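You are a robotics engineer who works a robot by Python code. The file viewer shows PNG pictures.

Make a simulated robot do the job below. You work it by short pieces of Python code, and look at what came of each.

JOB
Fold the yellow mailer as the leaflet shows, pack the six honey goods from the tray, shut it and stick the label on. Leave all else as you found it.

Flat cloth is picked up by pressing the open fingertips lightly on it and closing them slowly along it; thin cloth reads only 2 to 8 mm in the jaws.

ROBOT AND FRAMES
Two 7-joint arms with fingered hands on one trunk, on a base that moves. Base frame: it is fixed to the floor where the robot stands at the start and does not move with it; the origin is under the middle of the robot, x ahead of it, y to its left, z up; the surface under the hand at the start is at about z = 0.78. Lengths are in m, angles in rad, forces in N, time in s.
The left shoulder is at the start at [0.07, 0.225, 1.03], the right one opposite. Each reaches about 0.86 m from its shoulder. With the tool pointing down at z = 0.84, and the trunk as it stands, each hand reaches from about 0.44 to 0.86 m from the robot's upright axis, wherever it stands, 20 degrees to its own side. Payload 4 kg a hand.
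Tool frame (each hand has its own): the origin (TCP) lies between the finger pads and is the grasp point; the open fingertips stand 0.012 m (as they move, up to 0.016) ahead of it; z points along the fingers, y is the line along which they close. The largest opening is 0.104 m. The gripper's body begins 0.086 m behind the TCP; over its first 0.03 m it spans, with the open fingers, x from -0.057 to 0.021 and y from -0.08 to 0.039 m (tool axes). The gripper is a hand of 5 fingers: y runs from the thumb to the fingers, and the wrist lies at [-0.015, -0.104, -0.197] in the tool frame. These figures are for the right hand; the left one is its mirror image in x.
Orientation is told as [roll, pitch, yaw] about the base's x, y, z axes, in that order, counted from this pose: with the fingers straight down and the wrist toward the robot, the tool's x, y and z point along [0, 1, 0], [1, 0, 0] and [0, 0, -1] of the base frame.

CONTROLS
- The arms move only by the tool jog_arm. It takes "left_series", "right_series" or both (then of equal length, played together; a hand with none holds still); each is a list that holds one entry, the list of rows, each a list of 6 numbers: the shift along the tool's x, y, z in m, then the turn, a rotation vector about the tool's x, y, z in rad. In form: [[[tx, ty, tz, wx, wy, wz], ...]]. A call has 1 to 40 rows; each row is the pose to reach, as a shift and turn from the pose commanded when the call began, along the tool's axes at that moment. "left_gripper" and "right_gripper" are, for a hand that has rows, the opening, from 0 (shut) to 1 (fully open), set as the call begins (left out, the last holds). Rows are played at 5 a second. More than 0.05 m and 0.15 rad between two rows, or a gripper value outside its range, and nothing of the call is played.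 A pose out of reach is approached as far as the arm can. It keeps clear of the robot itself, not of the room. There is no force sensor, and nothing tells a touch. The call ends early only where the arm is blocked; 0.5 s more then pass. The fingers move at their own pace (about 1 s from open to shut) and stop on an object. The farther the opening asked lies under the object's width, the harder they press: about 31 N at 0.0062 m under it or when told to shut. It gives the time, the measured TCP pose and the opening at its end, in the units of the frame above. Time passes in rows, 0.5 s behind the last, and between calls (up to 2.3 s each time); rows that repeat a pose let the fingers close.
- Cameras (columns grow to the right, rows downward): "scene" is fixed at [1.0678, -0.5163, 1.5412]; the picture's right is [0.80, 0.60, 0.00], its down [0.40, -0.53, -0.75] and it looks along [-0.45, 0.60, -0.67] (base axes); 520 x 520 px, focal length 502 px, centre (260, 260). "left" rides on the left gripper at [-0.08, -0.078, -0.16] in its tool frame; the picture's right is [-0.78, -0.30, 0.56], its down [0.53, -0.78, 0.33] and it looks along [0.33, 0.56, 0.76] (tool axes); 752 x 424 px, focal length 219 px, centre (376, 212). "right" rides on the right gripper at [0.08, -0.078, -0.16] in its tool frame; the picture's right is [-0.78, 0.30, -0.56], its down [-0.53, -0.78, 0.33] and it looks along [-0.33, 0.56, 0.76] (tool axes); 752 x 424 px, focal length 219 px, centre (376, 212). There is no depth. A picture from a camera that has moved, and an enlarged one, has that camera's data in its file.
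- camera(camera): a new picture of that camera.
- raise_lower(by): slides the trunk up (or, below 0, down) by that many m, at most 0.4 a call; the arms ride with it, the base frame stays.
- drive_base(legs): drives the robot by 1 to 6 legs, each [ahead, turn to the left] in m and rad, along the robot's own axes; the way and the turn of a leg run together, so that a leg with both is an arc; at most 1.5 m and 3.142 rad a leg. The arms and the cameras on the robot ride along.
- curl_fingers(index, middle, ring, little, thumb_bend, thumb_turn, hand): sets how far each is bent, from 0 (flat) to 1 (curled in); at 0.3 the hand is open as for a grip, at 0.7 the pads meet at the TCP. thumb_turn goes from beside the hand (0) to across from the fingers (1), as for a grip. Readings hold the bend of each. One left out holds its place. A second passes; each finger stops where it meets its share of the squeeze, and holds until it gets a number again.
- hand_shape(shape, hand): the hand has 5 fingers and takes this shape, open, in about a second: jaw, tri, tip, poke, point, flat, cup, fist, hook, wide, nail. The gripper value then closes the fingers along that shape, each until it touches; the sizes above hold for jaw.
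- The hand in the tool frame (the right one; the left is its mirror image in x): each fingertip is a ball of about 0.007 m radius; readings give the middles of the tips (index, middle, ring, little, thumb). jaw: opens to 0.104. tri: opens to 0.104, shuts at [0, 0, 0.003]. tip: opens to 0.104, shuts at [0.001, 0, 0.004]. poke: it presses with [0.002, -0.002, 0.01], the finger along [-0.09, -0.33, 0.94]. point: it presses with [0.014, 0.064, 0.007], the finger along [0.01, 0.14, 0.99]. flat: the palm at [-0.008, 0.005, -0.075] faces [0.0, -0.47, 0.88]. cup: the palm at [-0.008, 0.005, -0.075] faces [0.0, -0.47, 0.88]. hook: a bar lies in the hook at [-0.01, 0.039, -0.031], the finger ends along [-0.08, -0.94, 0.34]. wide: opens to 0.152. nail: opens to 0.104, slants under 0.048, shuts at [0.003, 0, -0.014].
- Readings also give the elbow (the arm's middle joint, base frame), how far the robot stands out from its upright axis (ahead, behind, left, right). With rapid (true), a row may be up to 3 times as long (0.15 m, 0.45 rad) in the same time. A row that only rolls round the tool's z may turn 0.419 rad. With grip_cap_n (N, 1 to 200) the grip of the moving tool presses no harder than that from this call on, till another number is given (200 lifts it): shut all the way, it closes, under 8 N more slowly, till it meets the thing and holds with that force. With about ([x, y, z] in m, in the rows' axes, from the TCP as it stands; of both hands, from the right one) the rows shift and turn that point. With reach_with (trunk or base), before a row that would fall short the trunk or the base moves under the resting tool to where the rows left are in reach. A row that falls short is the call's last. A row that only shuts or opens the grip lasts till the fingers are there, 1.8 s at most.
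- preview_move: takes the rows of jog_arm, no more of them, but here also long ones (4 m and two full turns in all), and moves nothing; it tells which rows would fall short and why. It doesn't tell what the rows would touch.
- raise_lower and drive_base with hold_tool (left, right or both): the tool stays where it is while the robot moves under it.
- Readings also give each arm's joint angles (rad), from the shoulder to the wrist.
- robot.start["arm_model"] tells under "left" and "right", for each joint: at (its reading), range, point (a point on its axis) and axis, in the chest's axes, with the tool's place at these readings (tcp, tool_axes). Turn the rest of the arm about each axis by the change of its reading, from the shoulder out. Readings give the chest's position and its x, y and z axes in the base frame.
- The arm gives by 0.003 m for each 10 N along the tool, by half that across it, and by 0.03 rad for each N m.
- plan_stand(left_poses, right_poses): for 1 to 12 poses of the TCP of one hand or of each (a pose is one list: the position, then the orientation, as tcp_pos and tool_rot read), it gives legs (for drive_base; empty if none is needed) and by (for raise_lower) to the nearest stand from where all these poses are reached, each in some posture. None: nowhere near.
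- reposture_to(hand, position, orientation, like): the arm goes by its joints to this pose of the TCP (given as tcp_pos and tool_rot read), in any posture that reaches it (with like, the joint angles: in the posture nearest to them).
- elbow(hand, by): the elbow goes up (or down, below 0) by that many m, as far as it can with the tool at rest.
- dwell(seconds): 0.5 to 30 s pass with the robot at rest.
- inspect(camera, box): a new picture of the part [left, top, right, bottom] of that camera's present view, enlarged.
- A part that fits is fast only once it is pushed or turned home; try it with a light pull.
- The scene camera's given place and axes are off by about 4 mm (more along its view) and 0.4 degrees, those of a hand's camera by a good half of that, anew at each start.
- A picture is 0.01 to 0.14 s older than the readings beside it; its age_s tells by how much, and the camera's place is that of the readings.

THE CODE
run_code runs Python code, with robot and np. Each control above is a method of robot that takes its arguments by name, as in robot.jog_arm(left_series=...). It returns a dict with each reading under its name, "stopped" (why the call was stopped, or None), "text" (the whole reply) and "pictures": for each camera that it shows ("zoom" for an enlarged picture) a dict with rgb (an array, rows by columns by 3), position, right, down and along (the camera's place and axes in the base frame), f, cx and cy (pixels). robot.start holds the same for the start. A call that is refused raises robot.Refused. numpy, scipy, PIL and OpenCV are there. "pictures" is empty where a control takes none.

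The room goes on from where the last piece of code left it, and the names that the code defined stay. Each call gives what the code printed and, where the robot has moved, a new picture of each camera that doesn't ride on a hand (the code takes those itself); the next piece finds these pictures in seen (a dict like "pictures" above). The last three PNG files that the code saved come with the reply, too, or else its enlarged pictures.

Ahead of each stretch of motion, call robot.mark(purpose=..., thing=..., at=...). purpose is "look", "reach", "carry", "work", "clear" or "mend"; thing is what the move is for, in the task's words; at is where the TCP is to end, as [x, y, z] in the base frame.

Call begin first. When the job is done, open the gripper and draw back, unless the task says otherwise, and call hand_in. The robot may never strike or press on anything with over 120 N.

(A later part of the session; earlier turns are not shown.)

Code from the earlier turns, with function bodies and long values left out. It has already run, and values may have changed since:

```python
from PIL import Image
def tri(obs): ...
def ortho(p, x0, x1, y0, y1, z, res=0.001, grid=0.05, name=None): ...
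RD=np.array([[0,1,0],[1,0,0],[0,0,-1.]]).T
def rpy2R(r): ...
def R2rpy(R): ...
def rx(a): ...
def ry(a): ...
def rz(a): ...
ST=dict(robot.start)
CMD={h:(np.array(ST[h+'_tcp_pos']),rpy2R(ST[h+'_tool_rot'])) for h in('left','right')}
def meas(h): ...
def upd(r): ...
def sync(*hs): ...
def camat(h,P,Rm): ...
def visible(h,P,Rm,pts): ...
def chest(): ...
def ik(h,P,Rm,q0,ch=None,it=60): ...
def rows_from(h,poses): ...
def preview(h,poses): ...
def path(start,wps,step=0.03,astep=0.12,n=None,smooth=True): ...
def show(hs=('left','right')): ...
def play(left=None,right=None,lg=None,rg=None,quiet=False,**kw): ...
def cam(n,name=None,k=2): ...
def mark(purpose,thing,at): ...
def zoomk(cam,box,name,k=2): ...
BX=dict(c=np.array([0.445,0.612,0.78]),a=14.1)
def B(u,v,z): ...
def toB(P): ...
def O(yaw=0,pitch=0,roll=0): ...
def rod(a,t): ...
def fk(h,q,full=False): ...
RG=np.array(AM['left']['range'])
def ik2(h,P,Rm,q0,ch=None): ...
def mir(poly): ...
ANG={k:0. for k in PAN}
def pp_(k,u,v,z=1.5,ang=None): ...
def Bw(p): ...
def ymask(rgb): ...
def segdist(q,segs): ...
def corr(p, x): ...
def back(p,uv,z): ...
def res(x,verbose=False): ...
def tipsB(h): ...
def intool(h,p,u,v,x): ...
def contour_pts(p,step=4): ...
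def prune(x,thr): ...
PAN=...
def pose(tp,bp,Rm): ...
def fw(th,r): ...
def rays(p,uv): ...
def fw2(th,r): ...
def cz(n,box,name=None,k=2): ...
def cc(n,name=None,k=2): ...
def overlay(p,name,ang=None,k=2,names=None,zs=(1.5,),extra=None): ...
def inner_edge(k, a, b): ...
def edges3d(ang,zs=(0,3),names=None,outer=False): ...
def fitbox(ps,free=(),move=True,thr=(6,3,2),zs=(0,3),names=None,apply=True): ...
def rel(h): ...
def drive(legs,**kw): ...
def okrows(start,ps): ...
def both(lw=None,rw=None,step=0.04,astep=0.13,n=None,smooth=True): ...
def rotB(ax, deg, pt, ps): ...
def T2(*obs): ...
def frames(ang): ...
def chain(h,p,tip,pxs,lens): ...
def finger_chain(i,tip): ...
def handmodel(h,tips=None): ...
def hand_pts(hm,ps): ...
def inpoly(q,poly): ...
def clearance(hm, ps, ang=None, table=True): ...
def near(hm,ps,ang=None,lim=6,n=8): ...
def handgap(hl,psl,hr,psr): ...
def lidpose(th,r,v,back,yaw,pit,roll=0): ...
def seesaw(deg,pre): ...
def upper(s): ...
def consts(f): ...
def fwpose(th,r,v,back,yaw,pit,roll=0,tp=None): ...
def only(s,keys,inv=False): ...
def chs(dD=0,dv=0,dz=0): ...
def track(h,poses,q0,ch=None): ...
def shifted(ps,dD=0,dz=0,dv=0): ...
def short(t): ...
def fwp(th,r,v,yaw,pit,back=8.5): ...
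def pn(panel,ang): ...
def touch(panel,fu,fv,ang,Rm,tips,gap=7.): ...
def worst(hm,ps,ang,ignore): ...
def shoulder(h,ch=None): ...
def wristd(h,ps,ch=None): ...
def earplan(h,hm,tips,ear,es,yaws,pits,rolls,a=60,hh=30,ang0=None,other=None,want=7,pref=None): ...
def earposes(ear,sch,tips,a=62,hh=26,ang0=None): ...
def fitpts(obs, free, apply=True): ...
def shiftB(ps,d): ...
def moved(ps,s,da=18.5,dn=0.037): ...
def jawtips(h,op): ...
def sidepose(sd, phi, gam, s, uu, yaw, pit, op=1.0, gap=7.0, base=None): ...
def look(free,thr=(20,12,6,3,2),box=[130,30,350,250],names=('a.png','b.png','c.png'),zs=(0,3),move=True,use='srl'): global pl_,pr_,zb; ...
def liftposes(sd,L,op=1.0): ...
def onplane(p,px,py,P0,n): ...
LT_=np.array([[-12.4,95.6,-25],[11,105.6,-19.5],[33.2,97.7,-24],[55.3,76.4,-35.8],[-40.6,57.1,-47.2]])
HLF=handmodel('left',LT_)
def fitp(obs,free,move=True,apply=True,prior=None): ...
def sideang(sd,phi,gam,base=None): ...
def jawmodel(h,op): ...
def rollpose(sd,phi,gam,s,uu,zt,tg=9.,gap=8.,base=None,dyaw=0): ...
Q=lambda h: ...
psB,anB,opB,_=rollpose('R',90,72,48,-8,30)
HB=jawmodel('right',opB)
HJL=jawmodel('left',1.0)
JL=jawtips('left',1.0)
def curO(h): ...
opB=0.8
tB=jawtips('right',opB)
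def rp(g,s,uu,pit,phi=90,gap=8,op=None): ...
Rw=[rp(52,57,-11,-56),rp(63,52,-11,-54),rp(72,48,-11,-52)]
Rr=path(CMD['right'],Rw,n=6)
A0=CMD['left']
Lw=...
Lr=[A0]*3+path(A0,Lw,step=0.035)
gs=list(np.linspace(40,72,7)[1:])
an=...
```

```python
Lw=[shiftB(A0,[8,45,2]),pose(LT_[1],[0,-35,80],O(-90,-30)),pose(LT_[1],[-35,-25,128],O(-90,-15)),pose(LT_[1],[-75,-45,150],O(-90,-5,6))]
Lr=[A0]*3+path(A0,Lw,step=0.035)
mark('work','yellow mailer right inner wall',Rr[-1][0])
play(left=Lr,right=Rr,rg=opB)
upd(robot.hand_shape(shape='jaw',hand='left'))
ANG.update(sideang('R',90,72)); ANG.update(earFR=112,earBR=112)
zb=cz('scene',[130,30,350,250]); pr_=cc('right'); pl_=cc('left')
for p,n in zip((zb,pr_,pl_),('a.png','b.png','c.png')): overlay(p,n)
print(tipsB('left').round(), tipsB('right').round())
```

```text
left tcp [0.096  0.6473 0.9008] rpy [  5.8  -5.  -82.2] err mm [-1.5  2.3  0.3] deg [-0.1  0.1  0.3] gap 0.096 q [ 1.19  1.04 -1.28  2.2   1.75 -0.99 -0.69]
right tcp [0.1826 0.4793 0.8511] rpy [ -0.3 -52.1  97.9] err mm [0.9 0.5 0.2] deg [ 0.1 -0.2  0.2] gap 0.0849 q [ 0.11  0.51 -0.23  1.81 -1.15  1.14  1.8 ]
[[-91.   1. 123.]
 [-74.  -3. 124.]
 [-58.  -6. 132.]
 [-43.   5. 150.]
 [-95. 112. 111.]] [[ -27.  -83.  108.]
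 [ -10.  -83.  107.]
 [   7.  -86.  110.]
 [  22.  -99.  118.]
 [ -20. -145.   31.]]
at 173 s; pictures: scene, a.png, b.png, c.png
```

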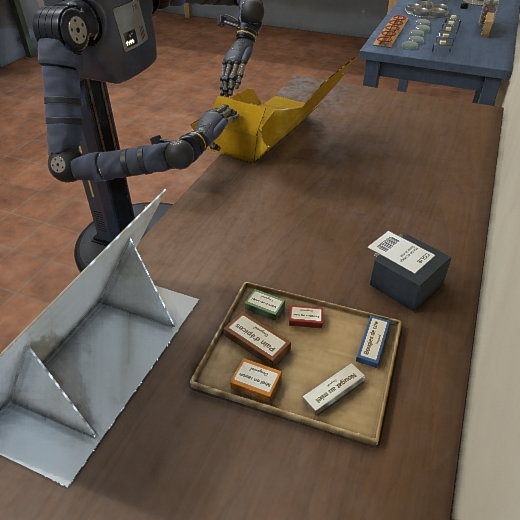

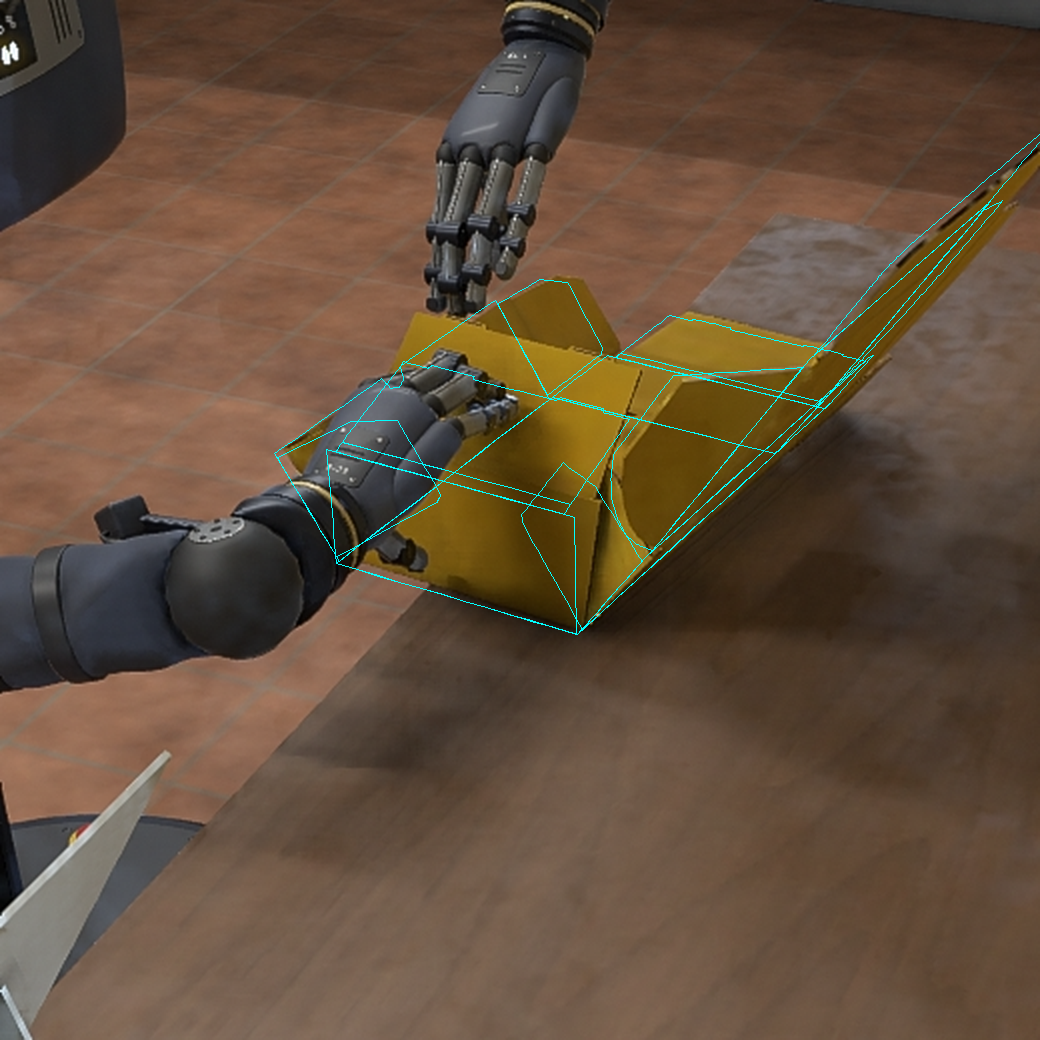

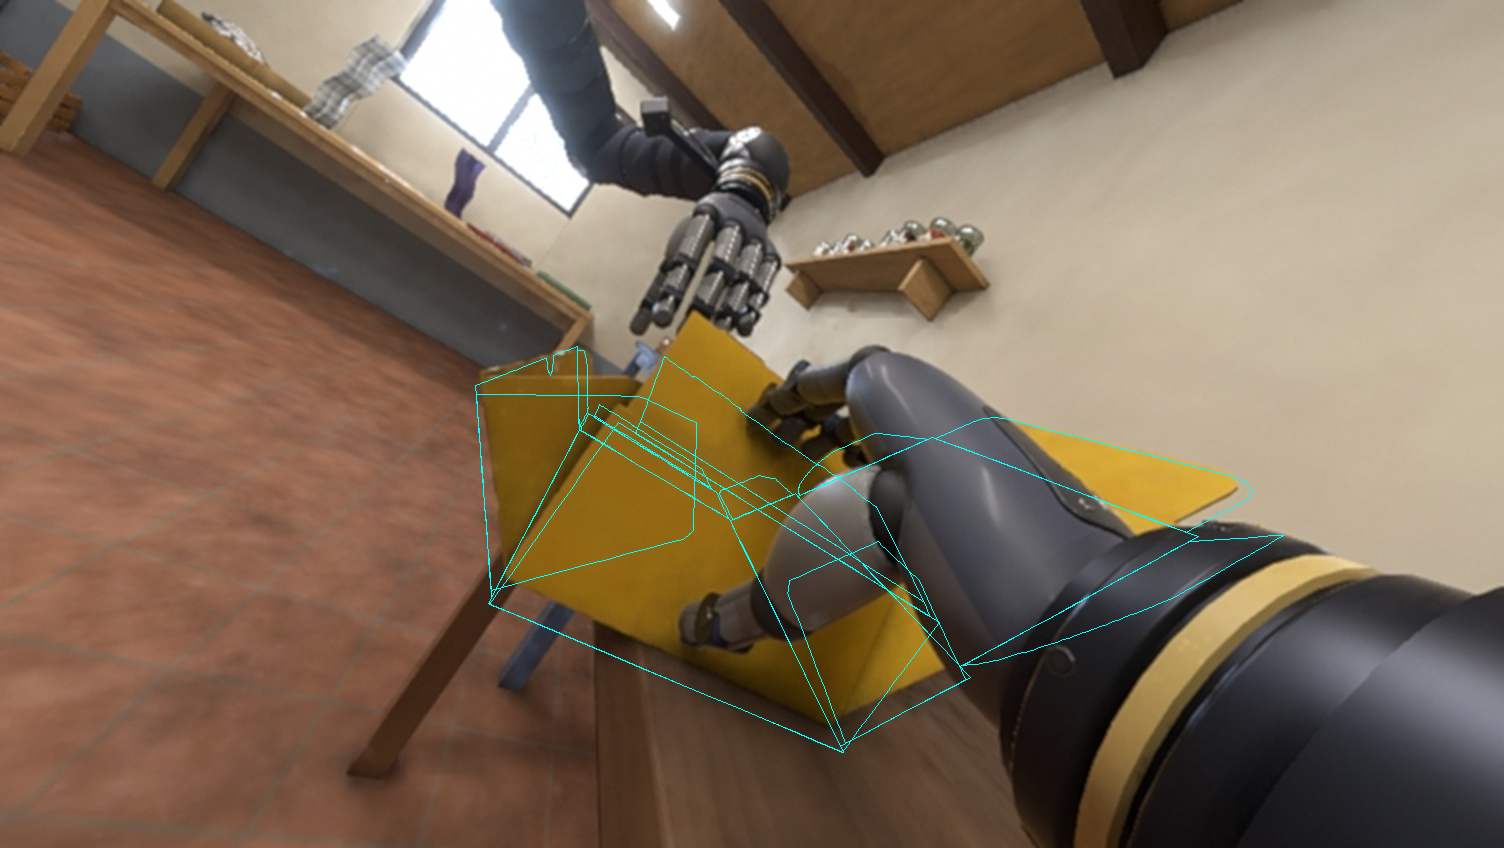

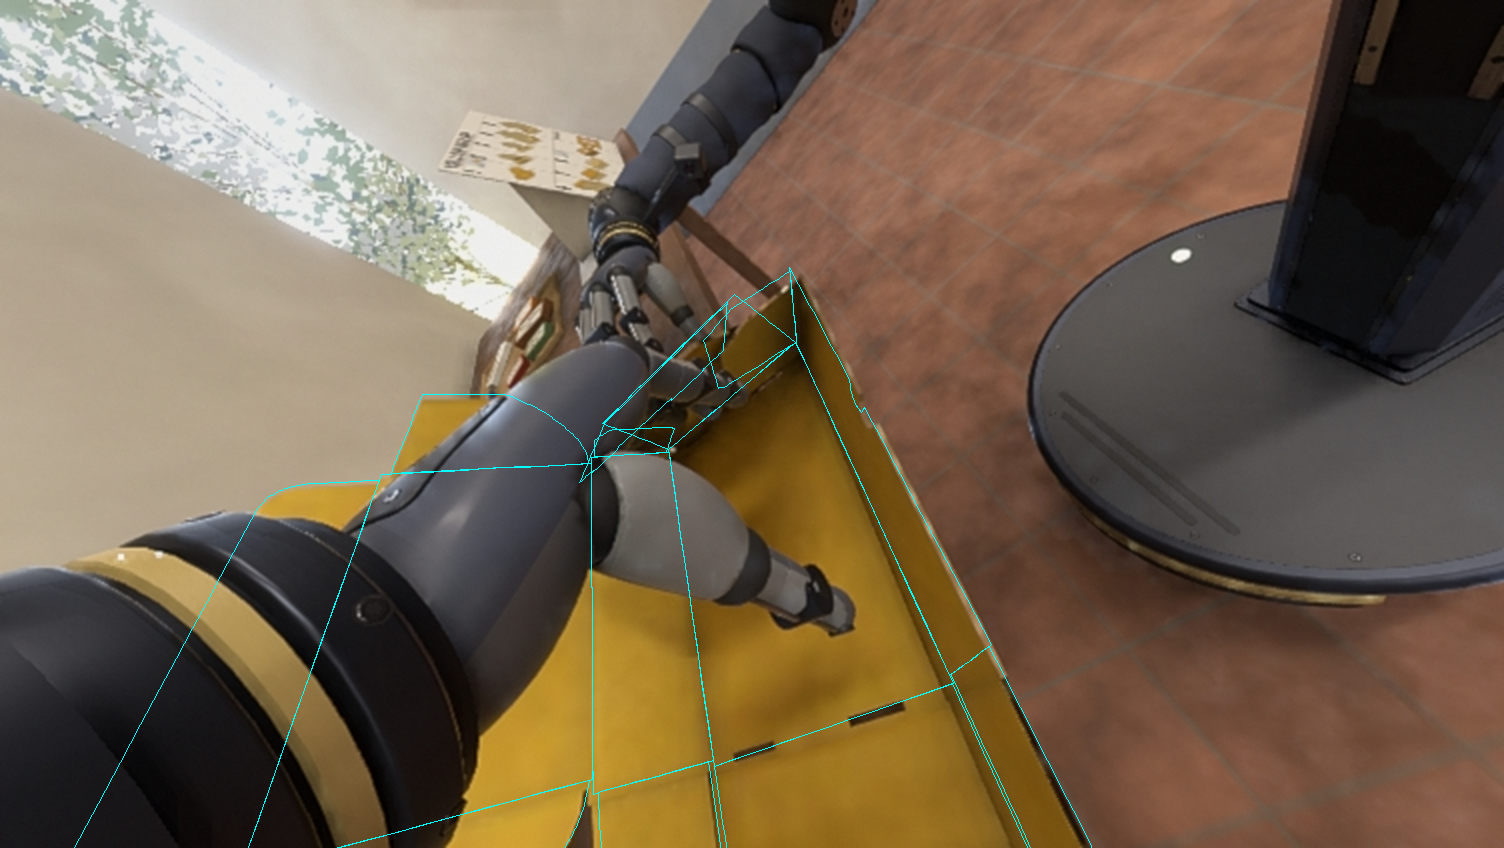

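```python
def sv2(p,name,k=2):
    I=Image.fromarray(p['rgb']);I.resize((I.width*k,I.height*k),Image.LANCZOS).save(name)
sv2(zb,'a.png'); sv2(pr_,'b.png'); z3=cz('left',[280,120,440,250],'c.png',k=2)
```

```text
at 173 s; pictures: a.png, b.png, c.png
```

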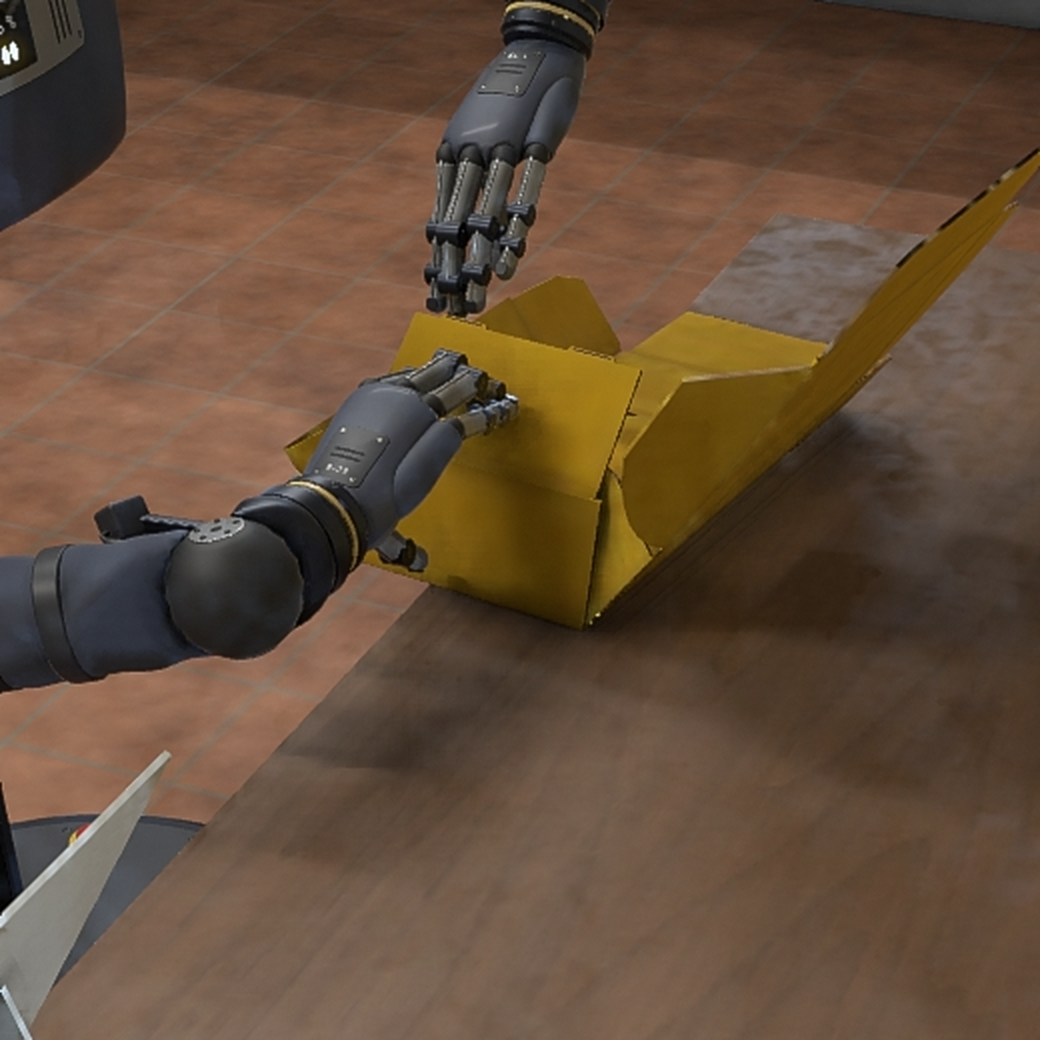

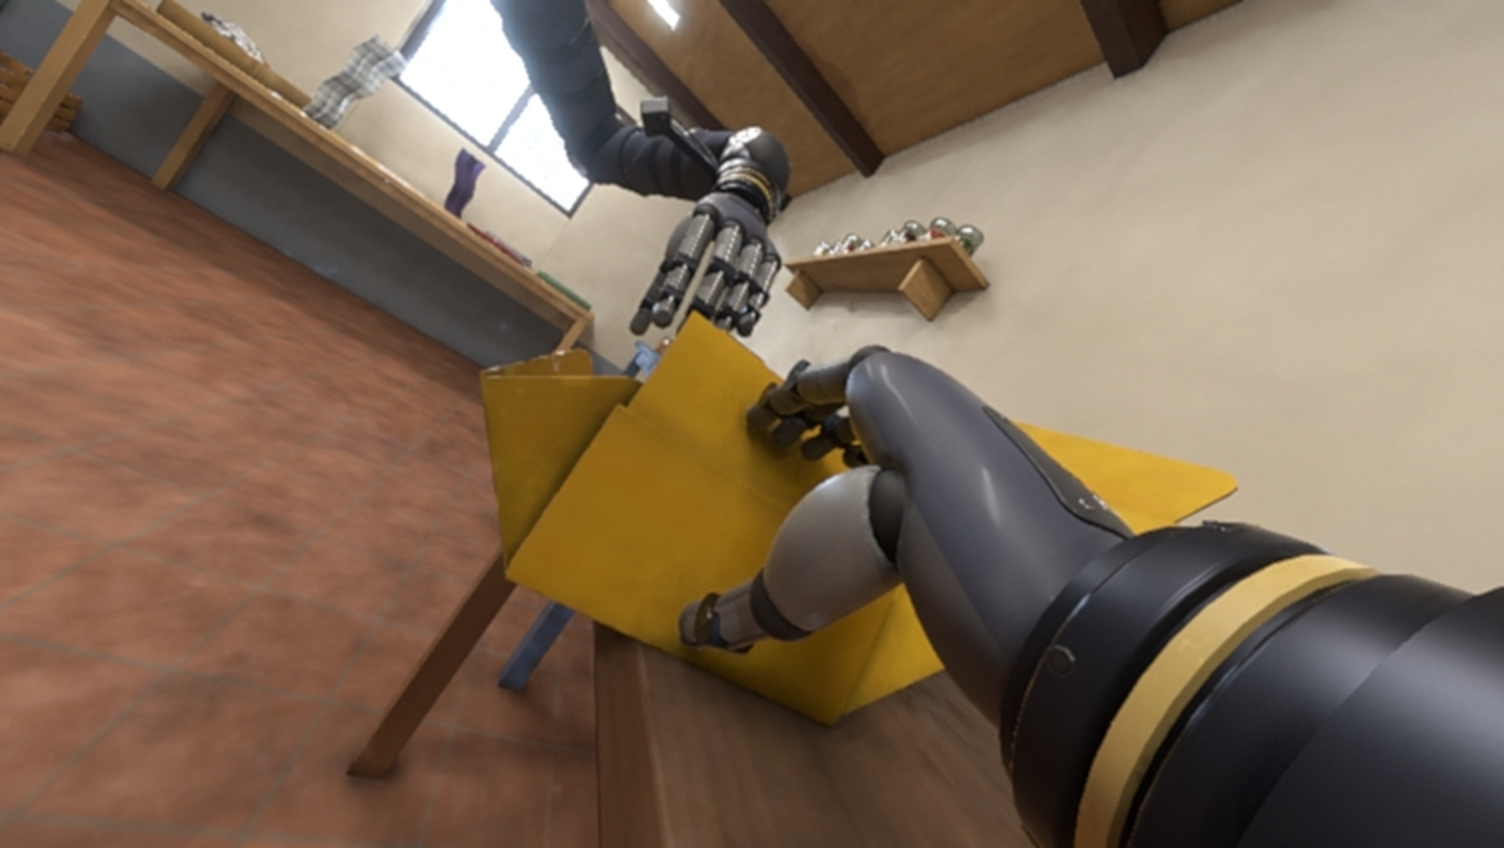

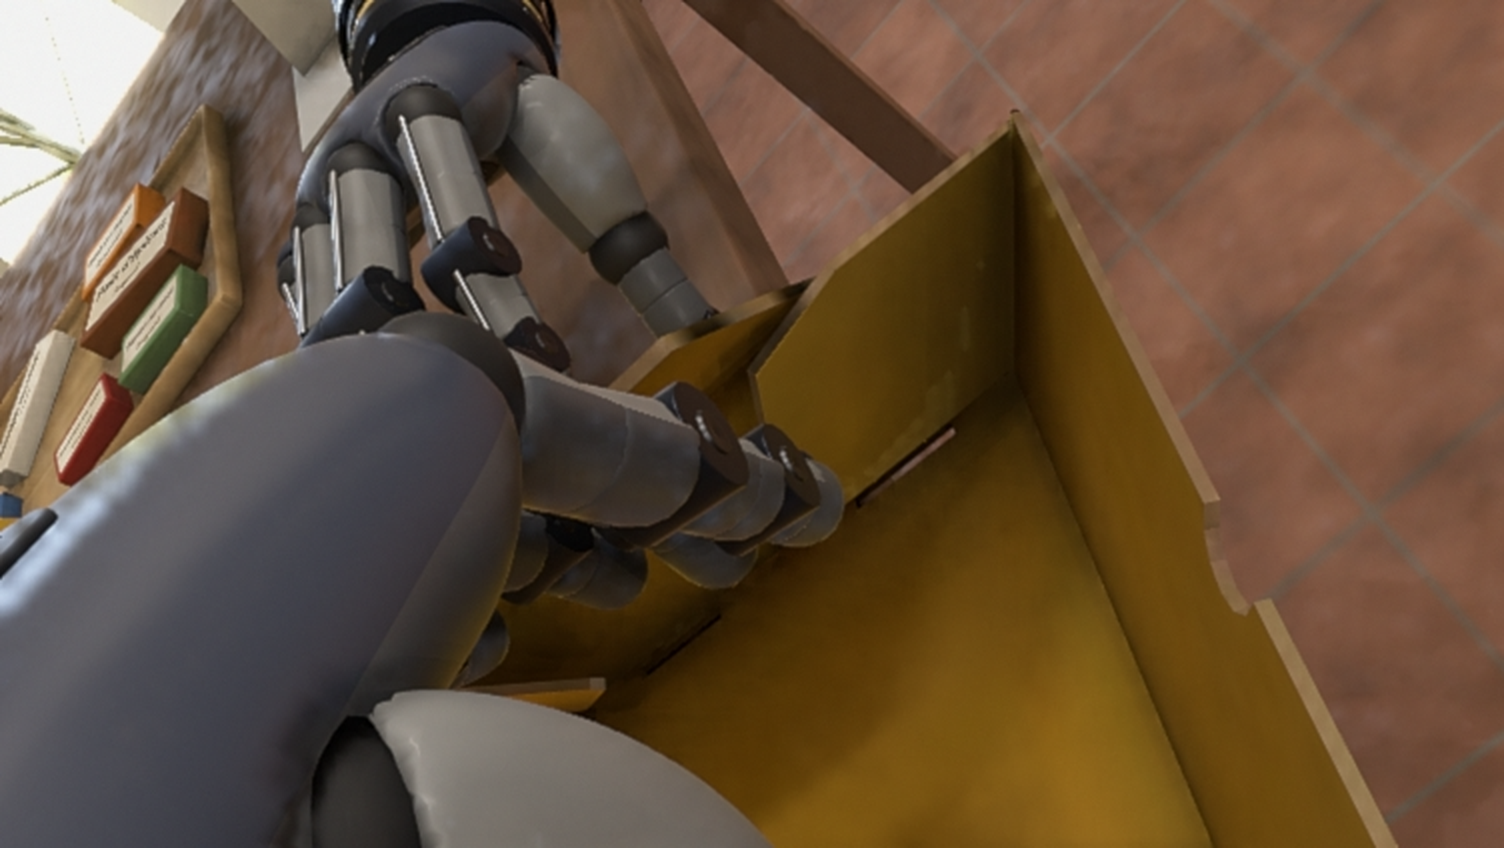

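```python
obs=[(pr_,'outR',-88,-134,1,507,576),(pr_,'outR',-88,-212,0,619,404),(pr_,'inR',-80,-295,0,693,311),(pr_,'outR',88,-134,1,832,726),(pr_,'front',-164,-131,1,481,372),
(z3,'front',-164,-130,2,1016,118),(z3,'base',-88,-130,3,1017,380),(z3,'inR',-80,-295,1.5,660,342),(z3,'outR',-87,-212,3,805,284),
(zb,'outR',88,-134,1,583,629),(zb,'outR',88,-212,0,600,502),(zb,'inR',80,-295,0,641,372),(zb,'inR',-80,-295,0,416,313),(zb,'inL',-80,295,2,690,312)]
ANG.update(sideang('R',100,45))
fitp(obs[:-1],['outR','gamR','front','tilt','roll'],apply=False)
fitp(obs[:-1],['outR','gamR','front'])
ANG.update(sideang('R',ANG['outR'],ANG['stripR']+ANG['inR']))
fitbox([zb,pr_,pl_],free=['front','back','lid','dustR'],thr=(8,5,3))
for p,n in zip((zb,pr_,pl_),('a.png','b.png','c.png')): overlay(p,n)
print(BX,tipsB('left').round(), tipsB('right').round())
```

```text
[-1.1 14.9 -0.6] {'outR': np.float64(99.6), 'gamR': np.float64(42.1), 'front': np.float64(52.6), 'tilt': np.float64(-0.7), 'roll': np.float64(0.2)} [[-1.9, -0.4], [1.0, 1.0], [1.9, 2.2], [-0.9, 1.4], [-0.7, 0.6], [-0.6, 1.0], [-0.2, -1.5], [-0.2, 1.3], [4.3, -5.8], [2.7, -2.5], [-1.0, -0.4], [0.2, -0.9], [-0.1, -1.3]]
[ 0.5 14.9 -1. ] {'outR': np.float64(100.7), 'gamR': np.float64(39.7), 'front': np.float64(53.6)} [[-2.3, 1.1], [-0.3, 2.2], [1.3, 2.2], [0.1, 2.0], [-0.5, 2.4], [-0.2, 2.9], [0.5, 0.1], [0.3, 1.3], [6.2, -4.0], [2.8, -2.3], [-1.1, -0.7], [-0.6, -2.2], [-0.3, -1.2]]
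fit dxy,da [ 0.36 -1.25 -0.33] {'front': 52.6, 'back': 53.6, 'lid': 2.6, 'dustR': 40.9} n [231, 165, 120] of [297, 348, 327] med 0.5
{'c': array([0.1891, 0.6117, 0.7802]), 'a': np.float64(6.124076355327174)} [[ -93.  -14.  123.]
 [ -76.  -18.  124.]
 [ -60.  -21.  132.]
 [ -45.  -10.  150.]
 [-100.   96.  111.]] [[ -27.  -97.  108.]
 [ -11.  -97.  107.]
 [   7. -100.  110.]
 [  22. -112.  118.]
 [ -19. -159.   31.]]
at 173 s; pictures: a.png, b.png, c.png
```

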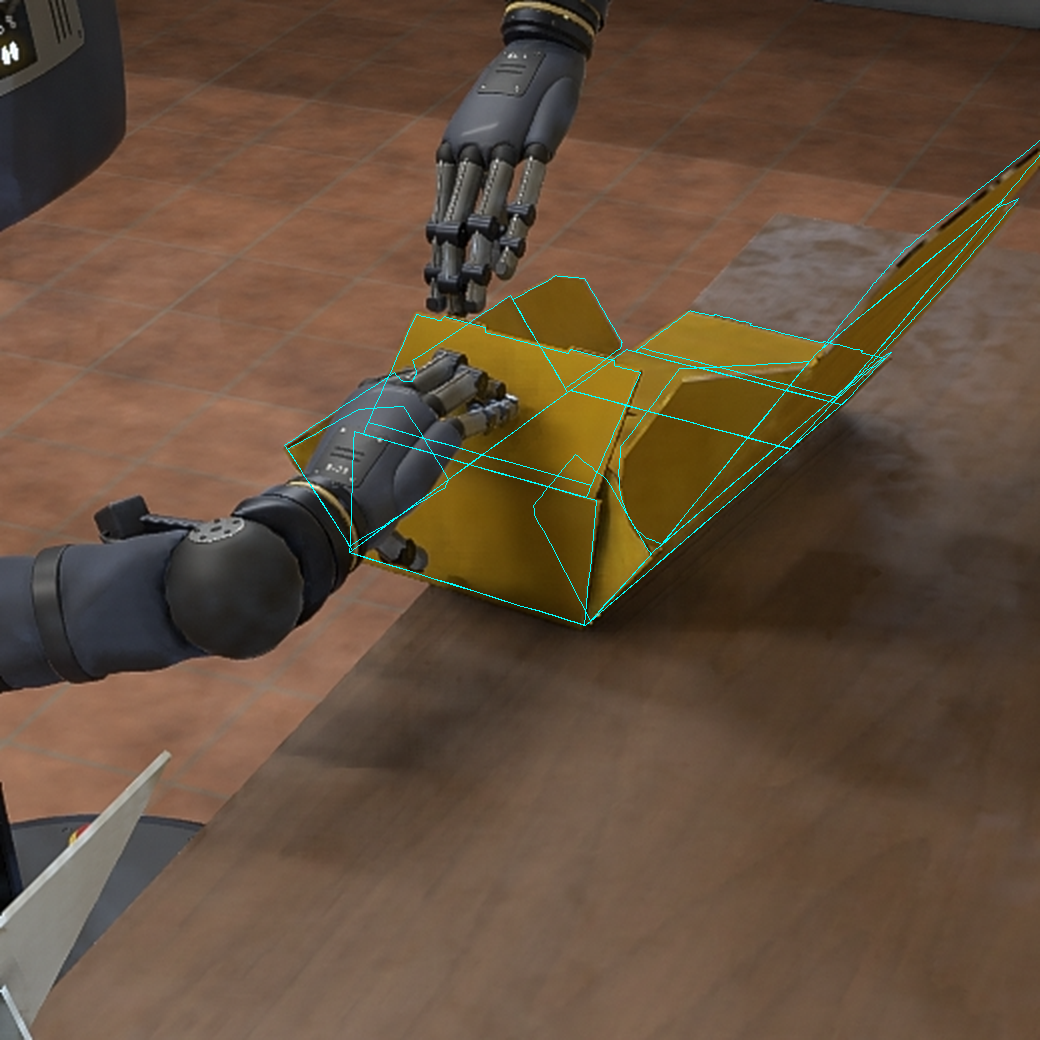

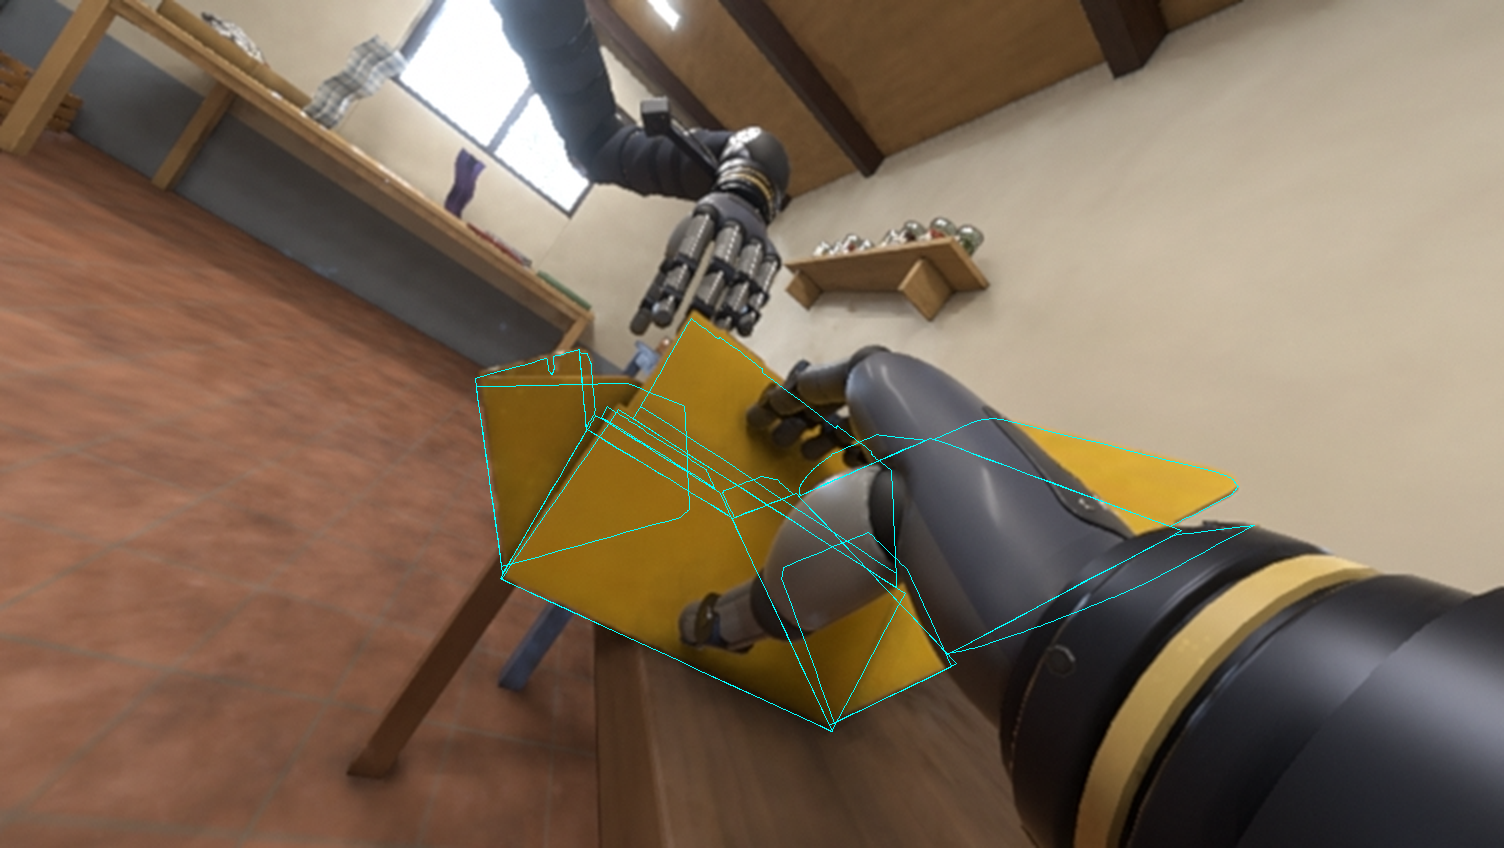

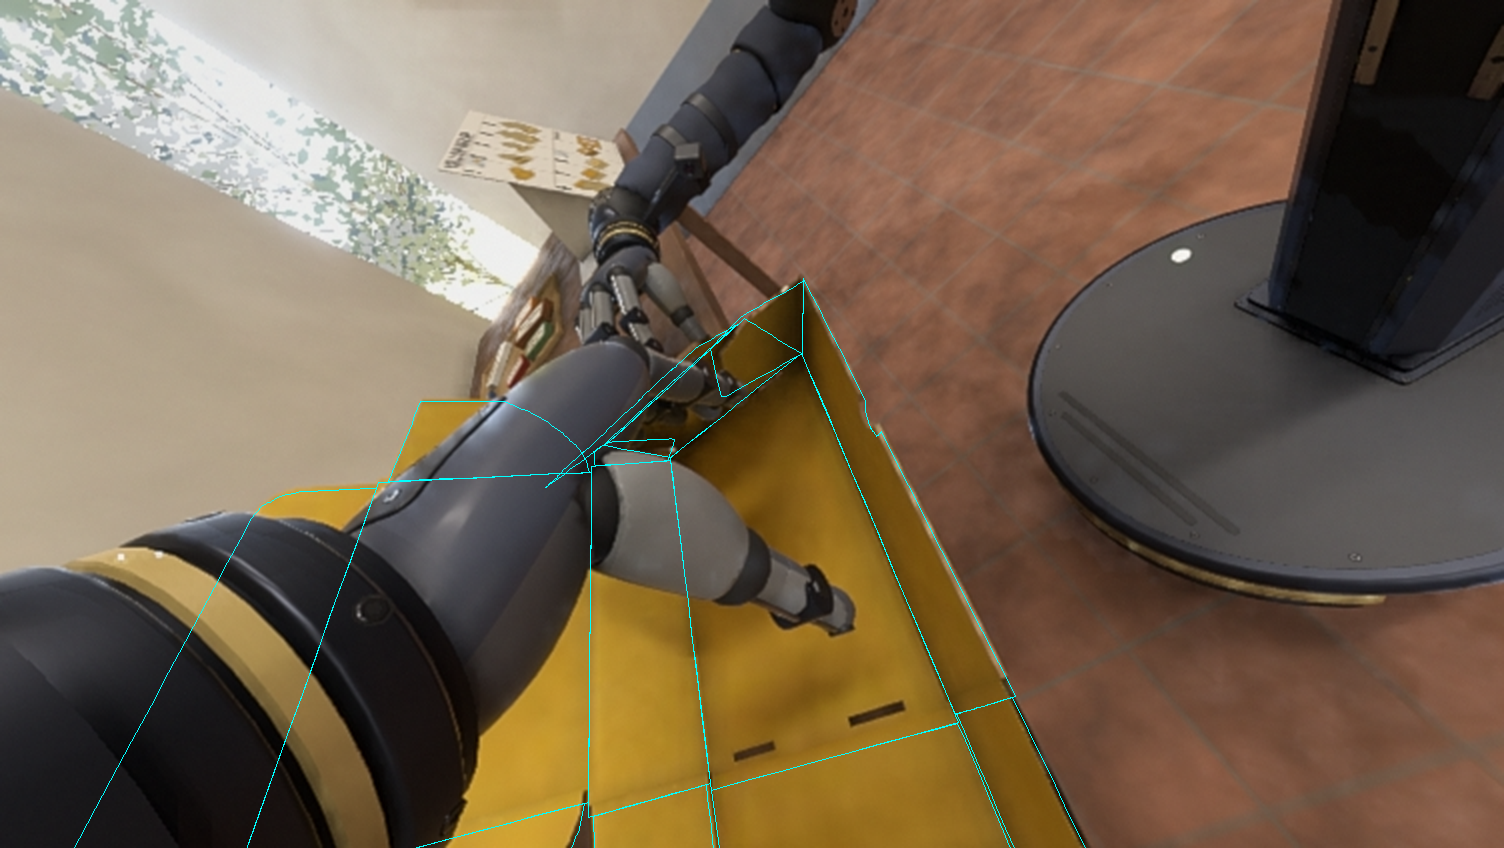

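```python
print(ST['trunk travel left (down, up)'],toB(shoulder('left')).round(),toB(shoulder('right')).round())
def fpinch(th,r,v,lam,ex=0,rev=False,out=0):
    t=np.radians(th); p=[-87.8-(r+out)*np.cos(t)-1.5*np.sin(t),v,3+(r+out)*np.sin(t)-1.5*np.cos(t)]
    Rm=rz(BX['a'])@ry(th-90+ex)@rx(-lam)@rz(180 if rev else 0)@RD
    return pose([0,0,3],p,Rm)
HS=jawmodel('left',0.0); HH=jawmodel('left',0.45); HB=handmodel('right')
for rev in (False,True):
  for lam in (0,25,50):
    for v in (-20,30,80):
        pl=[fpinch(53,30,v,lam,0,rev,60),fpinch(53,30,v,lam,0,rev),fpinch(72,30,v,lam,6,rev),fpinch(91,30,v,lam,12,rev)]
        seq=path(CMD['left'],pl,step=0.05,astep=0.25)
        t=track('left',seq,Q('left'))
        w=toB(pl[1][0]+pl[1][1]@np.array([0.015,-0.104,-0.197]))
        print(rev,lam,v,'emax %.3f'%max(x[1] for x in t),[round(wristd('left',p)) for p in pl],w.round(),t[-1][0].round(1),'q6max',round(max(abs(x[0][5]) for x in t),2),handgap(HS,pl[-1],HB,CMD['right'])[0])
```

```text
[-0.626, 0.314] [-418.  114.  350.] [-353. -332.  350.]
False 0 -20 emax 0.070 [226, 278, 257, 314] [-310.   -5.  123.] [ 0.1 -0.3 -0.5  2.2 -0.4 -2.   0.1] q6max 1.98 46
False 0 30 emax 0.073 [205, 261, 239, 299] [-310.   45.  123.] [ 1.3  0.7 -1.7  2.3  0.8 -1.5  1.5] q6max 1.71 95
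False 0 80 emax 0.067 [194, 252, 229, 291] [-310.   95.  123.] [ 1.2  0.9 -1.6  2.3  0.8 -1.4  1.3] q6max 1.51 142
False 25 -20 emax 0.039 [220, 278, 251, 297] [-295.   78.  103.] [ 0.9  0.8 -1.3  2.3  0.7 -1.2  1.5] q6max 1.21 82
False 25 30 emax 0.033 [218, 276, 249, 295] [-295.  128.  103.] [ 0.8  1.  -1.2  2.3  0.8 -1.1  1.3] q6max 1.12 129
False 25 80 emax 0.021 [227, 283, 257, 302] [-295.  178.  103.] [ 0.7  1.1 -1.1  2.3  1.  -1.   1.2] q6max 1.02 177
False 50 -20 emax 0.000 [275, 334, 299, 313] [-261.  143.   57.] [ 1.8  0.8 -2.5  2.2  2.8  0.4 -0. ] q6max 0.95 99
False 50 30 emax 0.000 [285, 342, 308, 322] [-261.  193.   57.] [ 0.3  1.1 -0.8  2.2  1.1 -0.7  1.1] q6max 0.97 138
False 50 80 emax 0.000 [303, 357, 325, 337] [-261.  243.   57.] [ 0.3  1.2 -0.7  2.2  1.4 -0.6  0.9] q6max 1.04 181
True 0 -20 emax 0.000 [286, 328, 421, 519] [-144.  -35.  248.] [ 1.4  0.2 -1.8  1.4  2.2 -1.8 -2.1] q6max 1.78 29
True 0 30 emax 0.000 [263, 308, 406, 507] [-144.   15.  248.] [ 1.4  0.3 -1.8  1.4  2.2 -1.8 -2.2] q6max 1.79 73
True 0 80 emax 0.000 [249, 296, 396, 500] [-144.   65.  248.] [ 1.5  0.5 -1.8  1.5  2.2 -1.8 -2.3] q6max 1.8 121
True 25 -20 emax 0.000 [261, 309, 404, 503] [-137.   51.  238.] [ 1.2  0.4 -1.5  1.5  2.2 -1.7 -2.4] q6max 1.71 72
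True 25 30 emax 0.000 [254, 303, 399, 499] [-137.  101.  238.] [ 1.2  0.5 -1.5  1.5  2.2 -1.7 -2.4] q6max 1.75 107
True 25 80 emax 0.000 [256, 305, 401, 500] [-137.  151.  238.] [ 1.2  0.6 -1.6  1.5  2.2 -1.8 -2.5] q6max 1.79 149
True 50 -20 emax 0.000 [292, 344, 424, 506] [-108.  124.  200.] [ 0.9  0.5 -1.2  1.4  2.2 -1.7 -2.6] q6max 1.74 78
True 50 30 emax 0.000 [298, 349, 428, 509] [-108.  174.  200.] [ 0.9  0.6 -1.2  1.4  2.2 -1.8 -2.7] q6max 1.8 117
True 50 80 emax 0.010 [312, 361, 438, 517] [-108.  224.  200.] [ 0.9  0.7 -1.2  1.4  2.2 -1.9 -2.8] q6max 1.86 161
at 173 s; pictures: none, as the robot has not moved
```

```python
for lam,r,v,ex in [(40,42,-10,10),(45,48,-10,10),(50,52,-20,10),(35,38,-30,10)]:
    pl=[fpinch(53,r,v,lam,0,False,45),fpinch(53,r,v,lam,0),fpinch(72,r,v,lam,ex/2),fpinch(91,r,v,lam,ex)]
    seq=path(CMD['left'],pl,step=0.04,astep=0.14)
    print(lam,r,v,[round(wristd('left',p)) for p in pl],len(seq),short(preview('left',seq)))
    print('   open',near(HH,pl[1],dict(ANG),lim=10)); print('   shut',near(HS,pl[1],dict(ANG),lim=10)); print('   end',near(HS,pl[3],dict(ANG,front=91),lim=10),handgap(HS,pl[-1],HB,CMD['right']))
```

```text
40 42 -10 [251, 295, 265, 294] 18 left hand would fall short: row 7, 8 (row 7: joint 4 at its end (1 is at the shoulder); short by 0.003 m and 0.07 rad; another posture of the arm reaches the last pose; with reach_with the robot looks for a place from which the rows are in reach)
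   open palm-front:-3i
   shut palm-front:-3i middleD-front:-2i indexD-front:-2i ringD-front:-1i thumbD-front:-1o littleD-front:1i indexM-front:2i middleM-front:10i
   end ringD-front:-5i middleD-front:-4i littleD-front:-3i indexD-front:-2i palm-front:-0i thumbD-front:0o indexM-front:4i ringM-front:8i (98, 'indexM', 'indexD')
45 48 -10 [259, 303, 271, 296] 18 every row is in reach
   open palm-front:-5i
   shut palm-front:-5i middleD-front:-2i indexD-front:-2i ringD-front:-1i thumbD-front:-1o littleD-front:1i indexM-front:2i middleM-front:10i
   end ringD-front:-5i middleD-front:-5i littleD-front:-4i palm-front:-3i indexD-front:-2i thumbD-front:0o indexM-front:4i ringM-front:7i (97, 'indexD', 'indexD')
50 52 -20 [269, 313, 280, 299] 18 every row is in reach
   open palm-front:-8i
   shut palm-front:-8i middleD-front:-2i indexD-front:-2i thumbD-front:-1o ringD-front:-1i littleD-front:1i indexM-front:2i middleM-front:10i
   end palm-front:-6i ringD-front:-5i middleD-front:-5i littleD-front:-4i indexD-front:-2i thumbD-front:0o indexM-front:4i ringM-front:7i (89, 'indexD', 'indexD')
35 38 -30 [244, 288, 258, 292] 18 left hand would fall short: row 6, 7, 8, 9, 10, 11 (row 6: joint 4 at its end (1 is at the shoulder); short by 0.008 m and 0.122 rad; another posture of the arm reaches the last pose; with reach_with the robot looks for a place from which the rows are in reach)
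   open palm-front:1i
   shut middleD-front:-2i indexD-front:-2i ringD-front:-1i thumbD-front:-1o palm-front:1i littleD-front:1i indexM-front:2i indexP-front:9i
   end ringD-front:-4i middleD-front:-4i indexD-front:-2i littleD-front:-2i thumbD-front:0o palm-front:3i indexM-front:4i ringM-front:8i (79, 'indexP', 'indexD')
at 173 s; pictures: scene
```

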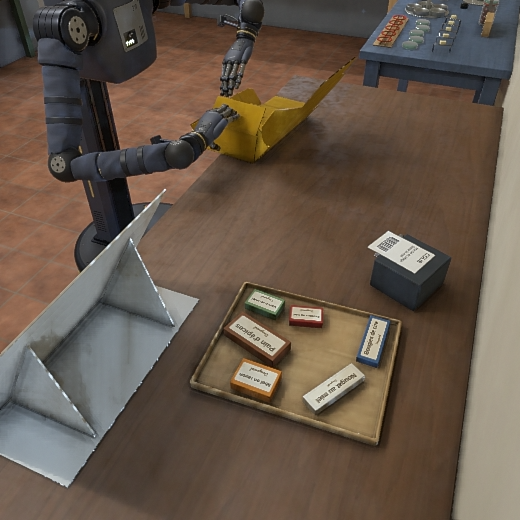

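```python
lam,r,v=45,54,-28
pl=[fpinch(62,r,v+10,lam-5,0,False,55),fpinch(53,r,v,lam,0)]
seq=path(CMD['left'],pl,step=0.03,astep=0.14)
for ps in seq: print(toB(ps[0]).round(),near(HH,ps,lim=12),handgap(HH,ps,HB,CMD['right'])[0],round(wristd('left',ps)))
t=preview('left',seq); print(short(t))
```

```text
[-100.   37.  120.]  98 310
[-110.   31.  120.]  100 293
[-119.   25.  119.]  103 277
[-125.   20.  118.]  105 263
[-130.   14.  117.]  105 250
[-134.    9.  115.]  106 238
[-137.    4.  113.]  106 228
[-139.   -1.  111.]  106 220
[-140.   -6.  108.]  105 215
[-141.  -11.  105.]  103 211
[-141.  -16.  101.]  101 211
[-135.  -21.   81.]  95 244
[-123.  -26.   47.] palm-front:0i 91 296
left hand would fall short: row 7, 8, 9, 10, 11 (row 7: joint 4 at its end (1 is at the shoulder); short by 0.005 m and 0.105 rad; another posture of the arm reaches the last pose; with reach_with the robot looks for a place from which the rows are in reach)
at 173 s; pictures: scene
```

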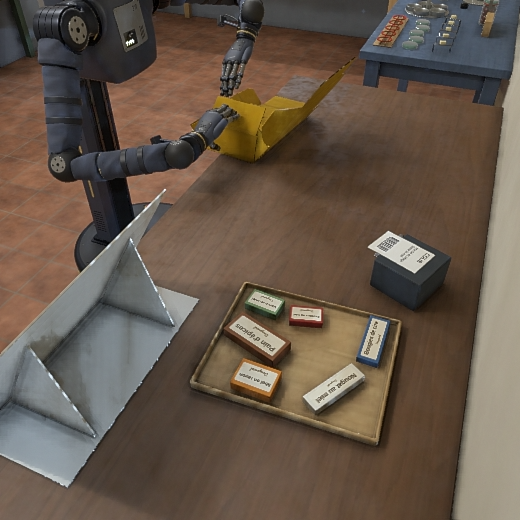

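```python
for w1,w2 in [(pose([0,0,0],[-105,25,100],O(-80,-25,8)),fpinch(55,r,v+12,58,0,False,38)),(pose([0,0,0],[-110,20,100],O(-85,-30,10)),fpinch(55,r,v+12,62,0,False,36))]:
    pl=[w1,w2,fpinch(53,r+1,v,lam,0)]
    seq=path(CMD['left'],pl,step=0.03,astep=0.14)
    for ps in seq: print(toB(ps[0]).round(),near(HH,ps,lim=12),handgap(HH,ps,HB,CMD['right'])[0],round(wristd('left',ps)))
    t=preview('left',seq); print(short(t))
```

```text
[-94.  36. 112.]  94 318
[-100.   30.  105.]  94 310
[-105.   25.  100.]  95 305
[-111.   20.   97.]  96 304
[-116.   16.   94.] thumbD-front:6i 98 301
[-121.   12.   93.] thumbD-front:1i 100 299
[-126.    8.   91.] thumbD-front:2o 102 296
[-131.    4.   90.] thumbD-front:7o 104 294
[-135.    1.   89.]  105 292
[-138.   -3.   87.]  107 292
[-141.   -7.   84.]  108 292
[-143.  -12.   80.]  107 294
[-138.  -18.   69.]  101 289
[-123.  -26.   48.] palm-front:1i 91 295
every row is in reach
[-95.  35. 113.]  94 320
[-102.   28.  107.]  94 316
[-108.   22.  101.]  95 315
[-113.   17.   98.]  95 316
[-118.   13.   95.] thumbD-front:7i 96 316
[-122.    9.   93.] thumbD-front:1i thumbP-front:10i 97 315
[-127.    6.   91.] thumbD-front:-0o thumbP-front:10i 99 313
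[-130.    3.   90.] thumbD-front:4o 102 312
[-134.   -0.   88.] thumbD-front:9o 103 311
[-137.   -3.   86.]  105 309
[-139.   -7.   84.]  106 309
[-141.  -10.   80.]  106 309
[-141.  -14.   76.] palm-front:9i 106 306
[-134.  -20.   63.] palm-front:8i 98 296
[-123.  -26.   48.] palm-front:1i 91 295
every row is in reach
at 173 s; pictures: scene
```

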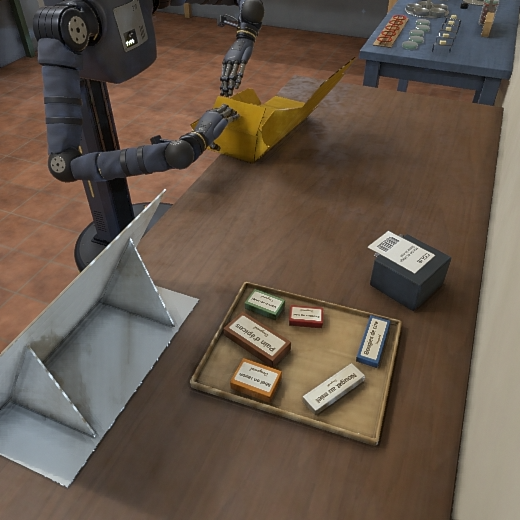

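```python
pl=[pose([0,0,0],[-125,22,108],O(-80,-25,8)),fpinch(58,r,v+12,58,0,False,42),fpinch(53,r+2,v,lam,0)]
seq=path(CMD['left'],pl,step=0.03,astep=0.14)
for ps in seq: print(toB(ps[0]).round(),near(HH,ps,lim=12),round(wristd('left',ps)))
t=preview('left',seq); print(short(t))
if t.startswith('every row'):
    mark('reach','yellow mailer front wall',seq[-1][0])
    play(left=seq,lg=0.45)
    zb=cz('scene',[130,30,350,250]); pr_=cc('right'); pl_=cc('left')
    for p,n in zip((zb,pr_,pl_),('a.png','b.png','c.png')): overlay(p,n)
    print(tipsB('left').round())
```

```text
[-104.   35.  116.]  307
[-118.   27.  111.]  291
[-125.   21.  108.]  284
[-128.   16.  105.]  284
[-131.   12.  103.]  283
[-133.    8.  101.]  283
[-135.    5.  100.]  283
[-137.    2.   98.]  282
[-138.   -1.   96.]  282
[-139.   -4.   94.]  282
[-140.   -8.   90.]  283
[-141.  -13.   86.]  284
[-136.  -18.   73.]  282
[-124.  -26.   49.] palm-front:2i 294
every row is in reach
left tcp [0.0675 0.5736 0.8289] rpy [-45.2 -37.    6.2] err mm [-1.1  0.9  0.2] deg [-0.2 -0.  -0. ] gap 0.0471 q [-0.36  0.78 -0.6   2.32  2.28  0.14 -1.31]
[[-102.  -32.   68.]
 [ -95.  -19.   58.]
 [ -89.   -6.   52.]
 [ -86.   13.   52.]
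 [-149.  -26.   29.]]
at 177 s; pictures: scene, a.png, b.png, c.png
```

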